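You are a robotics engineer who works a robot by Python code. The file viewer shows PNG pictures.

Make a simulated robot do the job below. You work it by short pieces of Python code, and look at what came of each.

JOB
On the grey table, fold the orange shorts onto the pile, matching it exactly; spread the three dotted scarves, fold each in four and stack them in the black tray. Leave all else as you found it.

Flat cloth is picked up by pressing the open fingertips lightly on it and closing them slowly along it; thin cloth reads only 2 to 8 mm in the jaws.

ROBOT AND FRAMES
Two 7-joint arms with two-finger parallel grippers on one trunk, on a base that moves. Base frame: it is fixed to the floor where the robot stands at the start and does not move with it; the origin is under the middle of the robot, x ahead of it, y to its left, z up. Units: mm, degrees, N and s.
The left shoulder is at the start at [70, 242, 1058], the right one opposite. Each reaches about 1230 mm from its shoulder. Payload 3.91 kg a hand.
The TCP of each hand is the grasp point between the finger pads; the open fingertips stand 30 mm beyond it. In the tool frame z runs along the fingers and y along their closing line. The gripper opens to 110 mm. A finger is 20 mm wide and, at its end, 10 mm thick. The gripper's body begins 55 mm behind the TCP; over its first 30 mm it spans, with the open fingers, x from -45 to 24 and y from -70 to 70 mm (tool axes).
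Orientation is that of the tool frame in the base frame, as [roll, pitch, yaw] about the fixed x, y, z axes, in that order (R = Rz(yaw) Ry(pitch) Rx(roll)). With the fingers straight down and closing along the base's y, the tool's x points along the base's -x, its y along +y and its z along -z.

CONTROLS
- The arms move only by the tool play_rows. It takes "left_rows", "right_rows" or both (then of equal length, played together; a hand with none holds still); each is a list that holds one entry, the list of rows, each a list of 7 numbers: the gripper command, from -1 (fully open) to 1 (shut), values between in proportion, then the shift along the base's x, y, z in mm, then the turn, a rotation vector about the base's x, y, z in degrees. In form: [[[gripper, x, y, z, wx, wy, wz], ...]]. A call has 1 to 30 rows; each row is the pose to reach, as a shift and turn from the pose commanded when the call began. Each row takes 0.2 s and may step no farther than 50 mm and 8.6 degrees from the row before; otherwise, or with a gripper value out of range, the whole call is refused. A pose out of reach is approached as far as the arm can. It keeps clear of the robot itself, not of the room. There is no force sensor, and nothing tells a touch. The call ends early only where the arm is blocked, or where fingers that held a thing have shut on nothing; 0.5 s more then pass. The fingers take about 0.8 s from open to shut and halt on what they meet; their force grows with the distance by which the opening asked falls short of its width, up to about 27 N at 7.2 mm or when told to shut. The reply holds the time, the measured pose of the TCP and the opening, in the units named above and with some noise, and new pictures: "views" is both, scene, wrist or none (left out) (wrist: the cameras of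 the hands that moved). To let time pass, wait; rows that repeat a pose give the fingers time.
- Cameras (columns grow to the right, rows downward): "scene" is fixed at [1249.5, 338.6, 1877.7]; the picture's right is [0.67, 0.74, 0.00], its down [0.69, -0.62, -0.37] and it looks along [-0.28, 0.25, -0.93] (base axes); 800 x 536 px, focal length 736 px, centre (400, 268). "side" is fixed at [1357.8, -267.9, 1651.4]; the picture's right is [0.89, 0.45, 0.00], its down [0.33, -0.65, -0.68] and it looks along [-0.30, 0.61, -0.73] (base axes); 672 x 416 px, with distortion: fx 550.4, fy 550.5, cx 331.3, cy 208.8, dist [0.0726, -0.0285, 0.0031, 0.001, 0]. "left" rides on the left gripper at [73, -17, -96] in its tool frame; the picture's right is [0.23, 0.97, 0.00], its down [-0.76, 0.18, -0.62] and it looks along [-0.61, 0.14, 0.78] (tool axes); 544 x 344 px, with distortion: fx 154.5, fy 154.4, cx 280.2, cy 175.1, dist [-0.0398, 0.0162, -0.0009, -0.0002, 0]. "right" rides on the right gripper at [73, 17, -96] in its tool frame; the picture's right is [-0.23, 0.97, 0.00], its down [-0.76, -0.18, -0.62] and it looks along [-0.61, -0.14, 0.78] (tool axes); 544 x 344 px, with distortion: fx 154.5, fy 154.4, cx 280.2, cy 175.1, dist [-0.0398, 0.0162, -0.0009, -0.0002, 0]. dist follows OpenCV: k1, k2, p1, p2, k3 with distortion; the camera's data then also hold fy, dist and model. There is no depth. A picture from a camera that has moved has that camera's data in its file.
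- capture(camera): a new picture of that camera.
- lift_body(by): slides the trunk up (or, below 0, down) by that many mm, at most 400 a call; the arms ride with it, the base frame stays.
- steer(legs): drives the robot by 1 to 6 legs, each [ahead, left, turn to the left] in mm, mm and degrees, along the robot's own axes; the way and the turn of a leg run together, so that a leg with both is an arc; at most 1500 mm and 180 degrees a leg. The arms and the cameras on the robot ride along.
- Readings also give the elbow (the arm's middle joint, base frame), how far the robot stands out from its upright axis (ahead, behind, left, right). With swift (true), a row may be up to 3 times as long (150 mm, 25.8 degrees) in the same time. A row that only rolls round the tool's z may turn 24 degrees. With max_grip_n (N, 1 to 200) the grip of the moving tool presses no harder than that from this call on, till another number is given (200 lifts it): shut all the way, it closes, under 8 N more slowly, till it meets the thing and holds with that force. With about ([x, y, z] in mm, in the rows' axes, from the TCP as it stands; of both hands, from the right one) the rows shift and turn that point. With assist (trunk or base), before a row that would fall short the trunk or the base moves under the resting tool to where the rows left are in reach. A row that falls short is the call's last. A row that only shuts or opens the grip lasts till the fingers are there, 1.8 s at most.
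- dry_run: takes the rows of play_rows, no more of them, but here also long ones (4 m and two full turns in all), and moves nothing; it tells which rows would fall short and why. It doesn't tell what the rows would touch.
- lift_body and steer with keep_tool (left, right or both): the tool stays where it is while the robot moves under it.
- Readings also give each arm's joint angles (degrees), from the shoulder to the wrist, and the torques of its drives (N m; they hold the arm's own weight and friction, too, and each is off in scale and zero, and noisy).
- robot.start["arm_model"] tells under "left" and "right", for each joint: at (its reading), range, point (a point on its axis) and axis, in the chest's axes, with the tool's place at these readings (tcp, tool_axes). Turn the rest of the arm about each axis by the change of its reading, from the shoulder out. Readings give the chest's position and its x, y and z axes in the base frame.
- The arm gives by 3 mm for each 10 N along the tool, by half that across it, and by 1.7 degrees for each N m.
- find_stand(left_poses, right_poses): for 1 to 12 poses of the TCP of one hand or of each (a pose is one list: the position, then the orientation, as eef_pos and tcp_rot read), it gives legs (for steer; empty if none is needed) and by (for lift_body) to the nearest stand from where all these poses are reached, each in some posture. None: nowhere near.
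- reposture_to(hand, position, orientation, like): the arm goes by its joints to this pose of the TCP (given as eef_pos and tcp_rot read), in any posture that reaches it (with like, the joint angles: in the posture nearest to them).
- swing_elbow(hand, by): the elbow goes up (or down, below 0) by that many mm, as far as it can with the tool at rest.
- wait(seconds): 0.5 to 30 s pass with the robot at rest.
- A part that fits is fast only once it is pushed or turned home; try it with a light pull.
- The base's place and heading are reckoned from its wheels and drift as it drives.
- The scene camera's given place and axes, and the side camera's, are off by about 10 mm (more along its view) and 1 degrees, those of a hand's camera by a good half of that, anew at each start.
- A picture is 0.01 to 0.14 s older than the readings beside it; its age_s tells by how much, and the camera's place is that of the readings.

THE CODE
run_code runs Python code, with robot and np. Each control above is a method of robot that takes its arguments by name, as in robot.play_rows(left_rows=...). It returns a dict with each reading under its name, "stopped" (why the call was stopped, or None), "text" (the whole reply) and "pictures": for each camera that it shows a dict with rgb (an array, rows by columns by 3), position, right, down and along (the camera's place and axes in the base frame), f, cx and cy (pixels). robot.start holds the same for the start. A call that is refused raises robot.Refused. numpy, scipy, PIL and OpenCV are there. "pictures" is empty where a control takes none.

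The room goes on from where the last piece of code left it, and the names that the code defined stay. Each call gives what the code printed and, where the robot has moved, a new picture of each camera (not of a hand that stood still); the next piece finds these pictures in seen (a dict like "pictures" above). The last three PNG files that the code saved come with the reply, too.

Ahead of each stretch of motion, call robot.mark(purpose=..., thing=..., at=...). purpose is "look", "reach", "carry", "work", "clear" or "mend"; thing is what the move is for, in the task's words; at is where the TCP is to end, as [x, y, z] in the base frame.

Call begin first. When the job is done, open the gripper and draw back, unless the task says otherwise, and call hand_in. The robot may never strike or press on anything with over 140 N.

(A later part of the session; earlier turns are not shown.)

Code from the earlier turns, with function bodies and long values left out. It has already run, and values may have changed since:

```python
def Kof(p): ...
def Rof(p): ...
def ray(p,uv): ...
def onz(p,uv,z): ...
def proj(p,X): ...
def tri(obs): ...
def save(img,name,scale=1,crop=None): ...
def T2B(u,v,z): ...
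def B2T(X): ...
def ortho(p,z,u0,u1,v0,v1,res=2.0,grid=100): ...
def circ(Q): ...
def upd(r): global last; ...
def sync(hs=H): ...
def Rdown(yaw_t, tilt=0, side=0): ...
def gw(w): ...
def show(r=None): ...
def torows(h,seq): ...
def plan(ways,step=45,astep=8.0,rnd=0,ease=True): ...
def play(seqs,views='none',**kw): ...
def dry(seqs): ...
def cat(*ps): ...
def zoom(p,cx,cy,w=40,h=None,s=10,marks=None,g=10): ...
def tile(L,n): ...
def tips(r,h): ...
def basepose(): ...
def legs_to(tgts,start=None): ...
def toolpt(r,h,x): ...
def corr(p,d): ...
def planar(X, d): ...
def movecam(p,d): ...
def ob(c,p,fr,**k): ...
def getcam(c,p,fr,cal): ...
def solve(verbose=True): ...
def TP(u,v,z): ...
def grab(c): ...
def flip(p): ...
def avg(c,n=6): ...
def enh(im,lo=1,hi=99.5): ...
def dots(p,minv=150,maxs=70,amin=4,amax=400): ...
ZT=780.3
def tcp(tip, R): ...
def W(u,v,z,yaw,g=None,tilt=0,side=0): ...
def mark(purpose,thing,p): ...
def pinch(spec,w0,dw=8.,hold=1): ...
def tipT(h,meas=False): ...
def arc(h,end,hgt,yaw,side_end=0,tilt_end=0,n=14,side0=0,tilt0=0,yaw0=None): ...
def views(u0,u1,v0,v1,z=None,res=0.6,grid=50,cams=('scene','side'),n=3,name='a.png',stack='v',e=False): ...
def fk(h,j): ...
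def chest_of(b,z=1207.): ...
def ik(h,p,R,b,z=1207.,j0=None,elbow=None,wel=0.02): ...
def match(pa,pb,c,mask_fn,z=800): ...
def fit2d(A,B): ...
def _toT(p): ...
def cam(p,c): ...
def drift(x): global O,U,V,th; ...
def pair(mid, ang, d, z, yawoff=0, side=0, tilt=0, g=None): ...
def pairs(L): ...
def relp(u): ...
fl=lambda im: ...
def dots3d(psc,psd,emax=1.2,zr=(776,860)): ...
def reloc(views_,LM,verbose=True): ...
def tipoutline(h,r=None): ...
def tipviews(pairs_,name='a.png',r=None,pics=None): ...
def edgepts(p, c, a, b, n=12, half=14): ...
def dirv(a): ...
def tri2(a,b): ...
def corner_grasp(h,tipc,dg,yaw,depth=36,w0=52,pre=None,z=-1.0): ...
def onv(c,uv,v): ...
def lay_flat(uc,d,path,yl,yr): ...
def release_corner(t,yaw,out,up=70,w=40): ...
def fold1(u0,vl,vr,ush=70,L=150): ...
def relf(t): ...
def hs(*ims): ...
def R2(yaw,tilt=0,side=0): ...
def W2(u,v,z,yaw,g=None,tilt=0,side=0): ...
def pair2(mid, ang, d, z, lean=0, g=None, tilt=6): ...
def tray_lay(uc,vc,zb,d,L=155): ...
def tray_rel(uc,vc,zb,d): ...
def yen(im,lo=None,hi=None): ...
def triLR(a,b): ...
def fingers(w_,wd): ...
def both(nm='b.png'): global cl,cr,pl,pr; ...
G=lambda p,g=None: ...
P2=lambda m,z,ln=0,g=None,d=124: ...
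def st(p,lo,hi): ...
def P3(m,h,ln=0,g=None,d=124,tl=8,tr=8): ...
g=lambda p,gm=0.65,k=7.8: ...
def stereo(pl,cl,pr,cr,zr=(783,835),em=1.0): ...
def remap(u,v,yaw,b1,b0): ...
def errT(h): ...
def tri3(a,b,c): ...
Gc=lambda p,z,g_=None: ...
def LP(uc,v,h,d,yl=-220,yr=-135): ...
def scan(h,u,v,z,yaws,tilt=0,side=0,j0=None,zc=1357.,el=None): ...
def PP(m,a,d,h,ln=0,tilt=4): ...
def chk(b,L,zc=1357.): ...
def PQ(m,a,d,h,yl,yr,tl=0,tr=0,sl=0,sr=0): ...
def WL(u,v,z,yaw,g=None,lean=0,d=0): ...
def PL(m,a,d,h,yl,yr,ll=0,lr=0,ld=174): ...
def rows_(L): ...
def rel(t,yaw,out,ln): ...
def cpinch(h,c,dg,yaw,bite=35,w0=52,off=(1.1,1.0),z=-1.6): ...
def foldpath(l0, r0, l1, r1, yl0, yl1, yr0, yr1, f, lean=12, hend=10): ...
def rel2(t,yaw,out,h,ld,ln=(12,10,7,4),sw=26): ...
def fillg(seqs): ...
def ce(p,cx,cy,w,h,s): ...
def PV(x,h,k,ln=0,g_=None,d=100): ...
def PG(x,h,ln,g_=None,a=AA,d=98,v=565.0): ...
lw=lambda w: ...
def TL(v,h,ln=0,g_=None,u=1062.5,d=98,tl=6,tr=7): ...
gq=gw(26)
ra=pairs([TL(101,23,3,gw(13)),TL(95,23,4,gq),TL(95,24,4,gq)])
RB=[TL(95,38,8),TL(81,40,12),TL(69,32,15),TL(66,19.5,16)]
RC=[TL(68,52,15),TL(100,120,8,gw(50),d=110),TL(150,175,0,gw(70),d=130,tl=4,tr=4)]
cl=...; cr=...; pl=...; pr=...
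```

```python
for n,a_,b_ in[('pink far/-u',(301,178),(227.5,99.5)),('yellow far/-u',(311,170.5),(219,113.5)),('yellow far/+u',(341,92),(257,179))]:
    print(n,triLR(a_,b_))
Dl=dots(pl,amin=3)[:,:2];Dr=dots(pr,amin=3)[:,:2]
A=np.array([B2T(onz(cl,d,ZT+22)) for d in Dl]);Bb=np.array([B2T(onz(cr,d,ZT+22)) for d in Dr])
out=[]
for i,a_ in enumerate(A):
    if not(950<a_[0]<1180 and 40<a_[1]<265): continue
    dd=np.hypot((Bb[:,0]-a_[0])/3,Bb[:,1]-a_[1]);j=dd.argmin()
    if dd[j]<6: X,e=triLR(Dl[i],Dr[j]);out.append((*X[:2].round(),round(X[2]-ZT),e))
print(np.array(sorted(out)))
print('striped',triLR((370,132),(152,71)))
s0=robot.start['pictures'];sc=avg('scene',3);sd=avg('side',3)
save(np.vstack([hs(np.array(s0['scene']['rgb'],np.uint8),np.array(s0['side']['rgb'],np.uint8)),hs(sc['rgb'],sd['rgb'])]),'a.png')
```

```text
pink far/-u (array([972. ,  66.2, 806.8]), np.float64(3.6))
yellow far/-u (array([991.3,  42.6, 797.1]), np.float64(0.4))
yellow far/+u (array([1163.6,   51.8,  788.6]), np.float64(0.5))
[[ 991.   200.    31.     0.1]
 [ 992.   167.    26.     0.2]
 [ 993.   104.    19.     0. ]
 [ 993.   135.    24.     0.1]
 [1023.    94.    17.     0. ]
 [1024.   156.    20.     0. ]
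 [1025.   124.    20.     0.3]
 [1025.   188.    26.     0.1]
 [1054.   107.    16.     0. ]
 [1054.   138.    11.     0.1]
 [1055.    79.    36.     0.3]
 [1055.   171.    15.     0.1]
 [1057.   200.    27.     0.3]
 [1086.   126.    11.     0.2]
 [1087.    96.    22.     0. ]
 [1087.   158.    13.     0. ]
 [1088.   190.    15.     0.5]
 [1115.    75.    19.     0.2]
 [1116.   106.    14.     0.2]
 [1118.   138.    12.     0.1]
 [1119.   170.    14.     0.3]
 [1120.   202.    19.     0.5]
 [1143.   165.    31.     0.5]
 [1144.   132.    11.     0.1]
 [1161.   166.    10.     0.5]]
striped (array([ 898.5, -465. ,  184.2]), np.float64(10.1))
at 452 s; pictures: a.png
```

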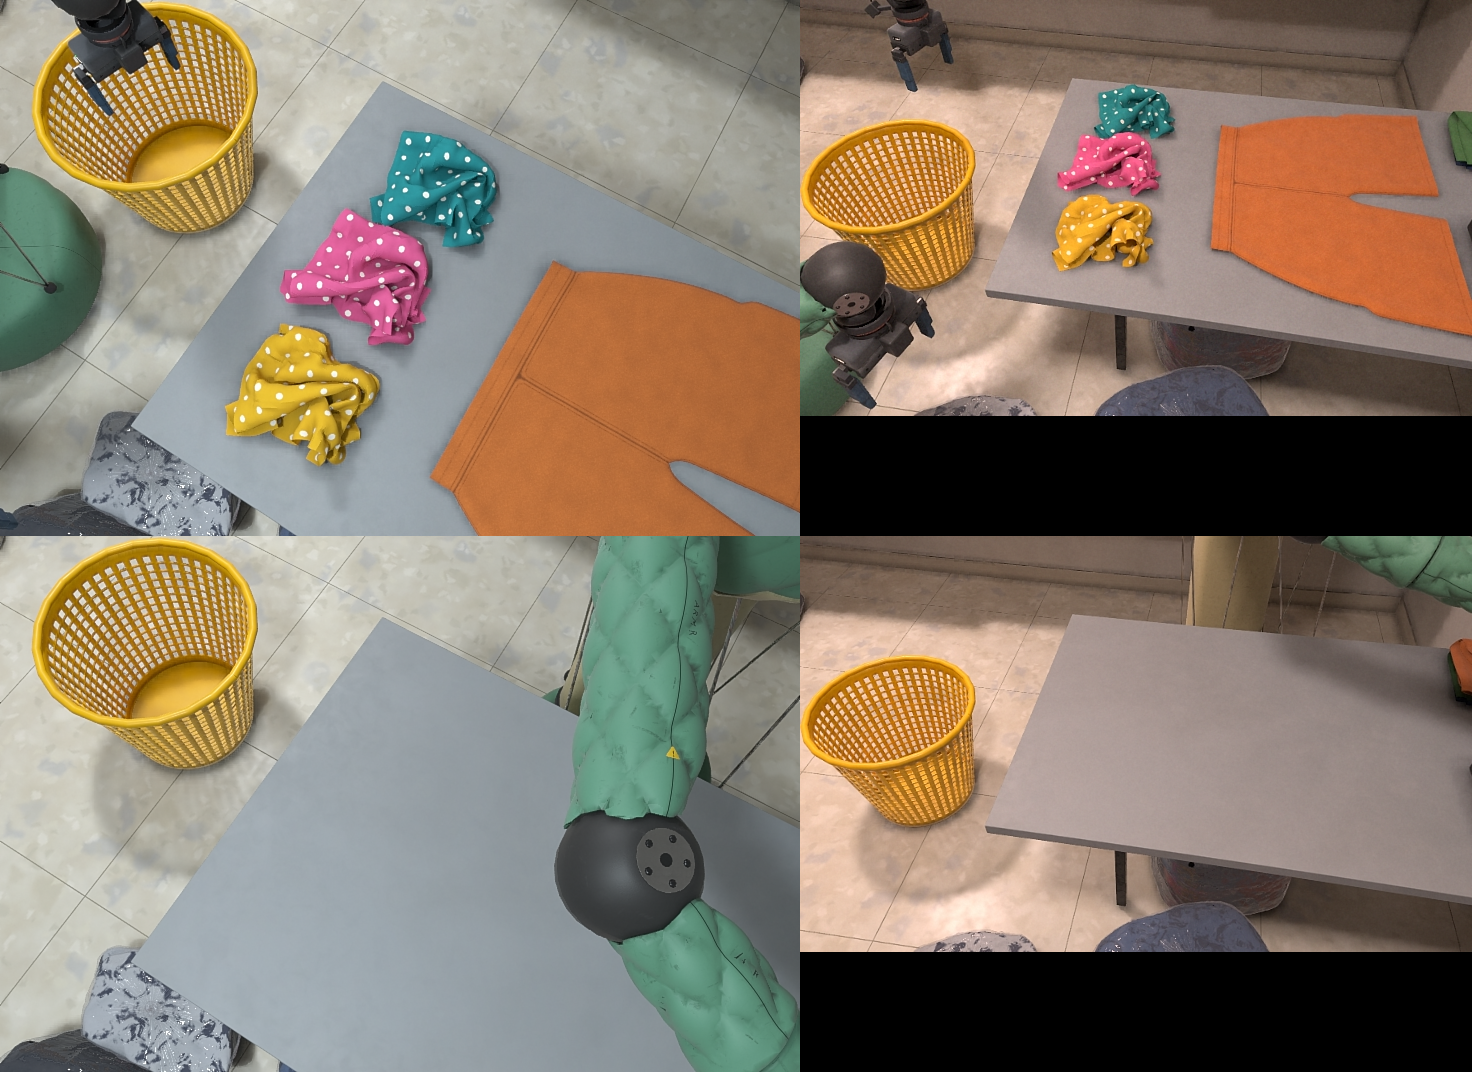

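```python
q=plan({'left':[W(1080,200,ZT+240,-180,-1.0),W(1000,290,ZT+300,-180,-1.0)],'right':[W(910,190,ZT+240,0,-1.0),W(780,290,ZT+300,0,-1.0)]},step=40,rnd=0.8)
if dry(q):
    mark('clear','dotted scarves in the black tray',q['left'][-1][0])
    play(q);show()
    pl=avg('left',5);pr=avg('right',5);cl=cam(pl,'left');cr=cam(pr,'right')
    save(np.vstack([g(pl)[:290],g(pr)[:290]]),'b.png',2.5)
    save(hs(ortho(dict(cl,rgb=g(pl)),ZT+35,900,1340,-20,720,0.8,50),ortho(dict(cr,rgb=g(pr)),ZT+35,900,1340,-20,720,0.8,50)),'c.png')
```

```text
dry: every row is in reach
stopped: None clock 454.2 base [518.8 971.8] -62.1 out [900.0, 270.0, 600.0, 620.0] chest z 1356.7
  left T [ 999.8  290.9 1110.8] rot [-179.9, -0.2, 16.3] w 110.0 elbowT [1226.7  745.2 1328. ] j [86.3, 35.1, -89.9, 94.8, 86.2, -88.1, -57.9] err [-0.4  0.8  0.5]
  right T [ 779.8  289.8 1110.1] rot [179.8, 0.2, -163.4] w 109.6 elbowT [ 285.9  262.4 1417. ] j [98.8, 36.4, -106.3, 109.0, 92.7, -76.8, 8.8] err [-0.2 -0.2 -0.2]
at 454 s; pictures: scene, right, left, side, b.png, c.png
```

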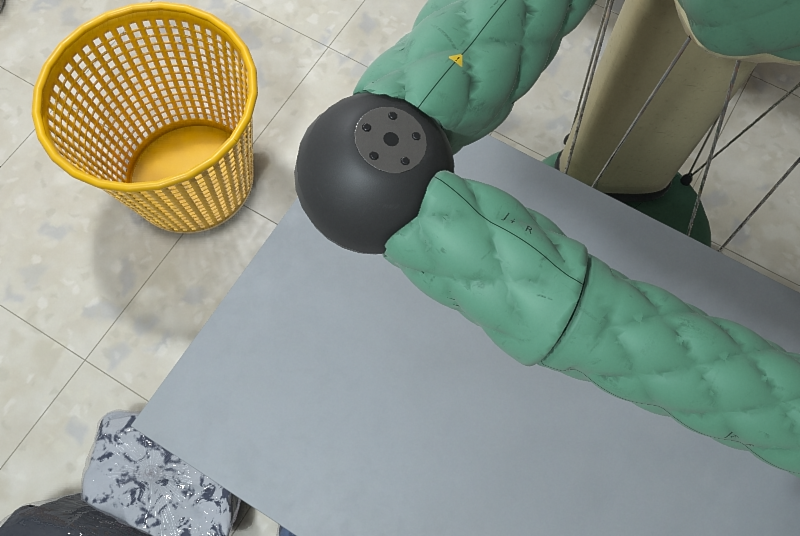

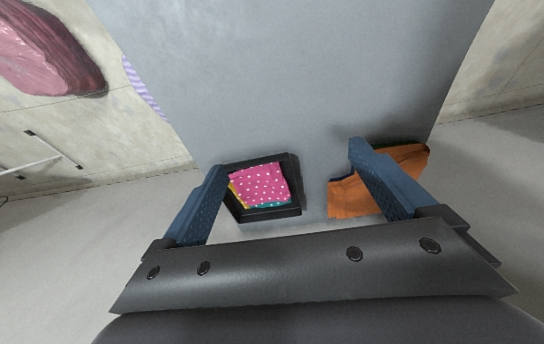

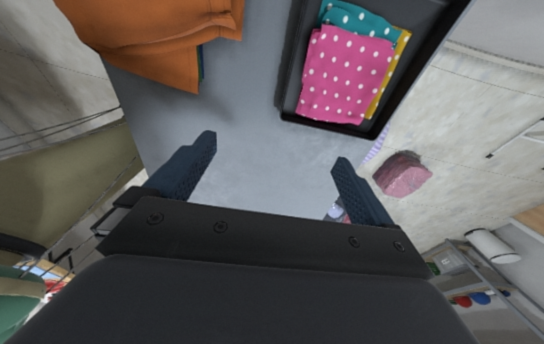

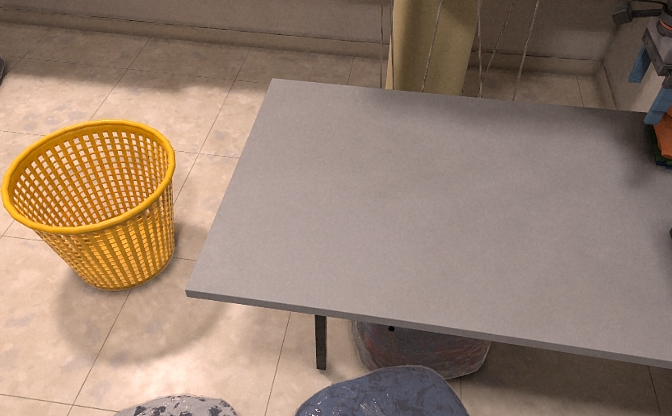

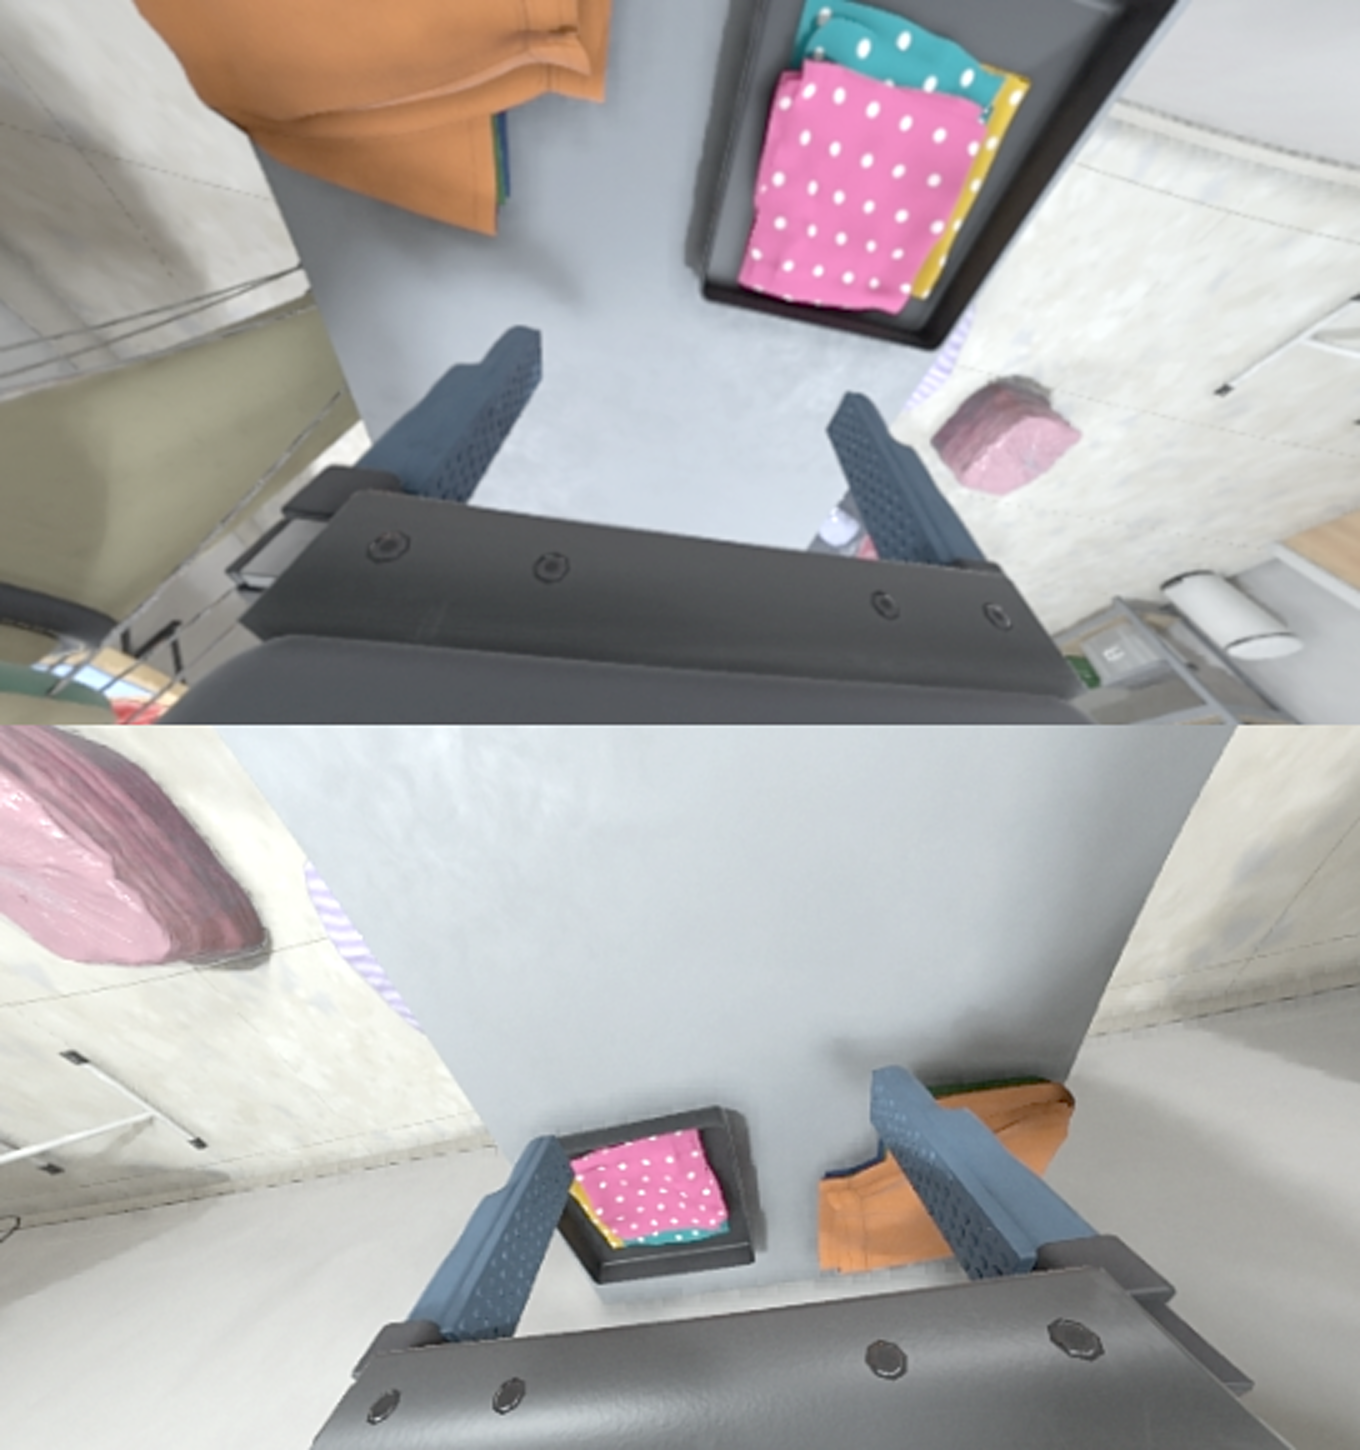

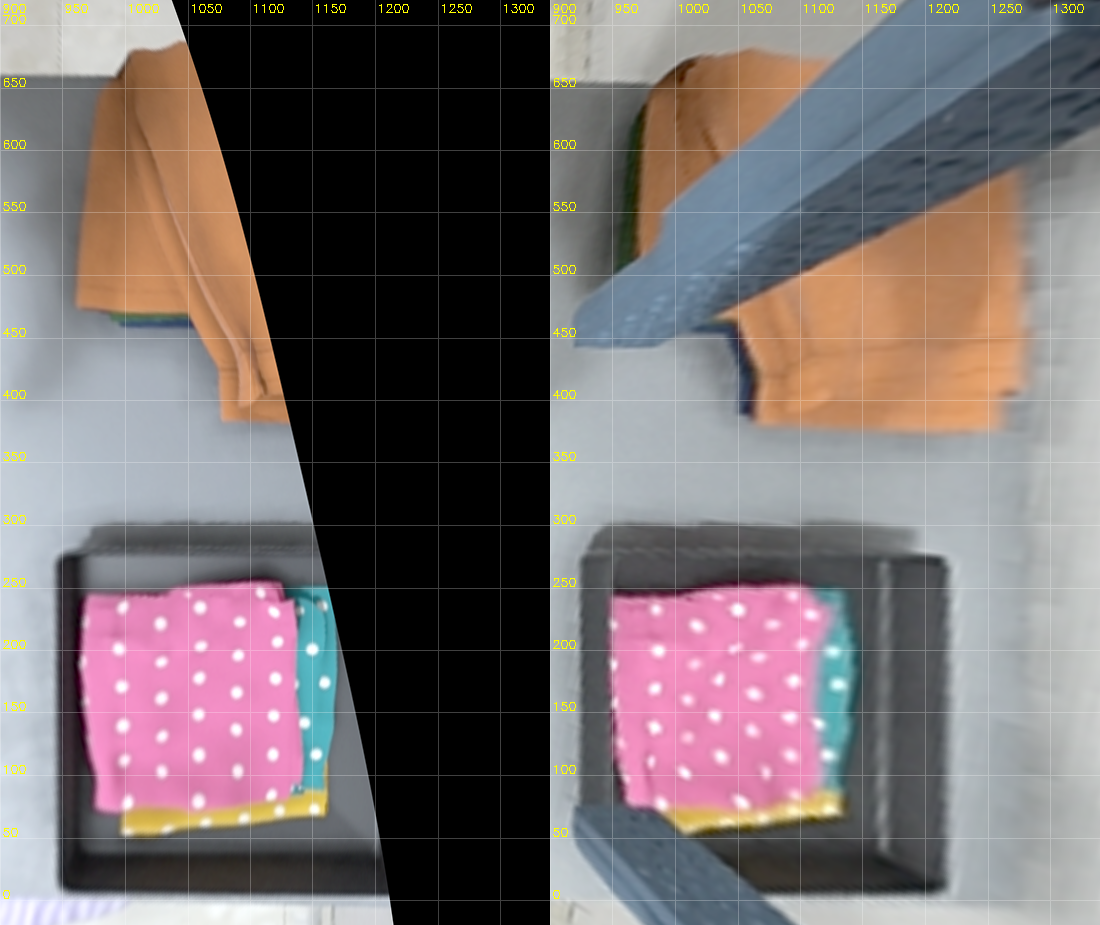

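Request:
hand_in()

```text
Handed in.
```

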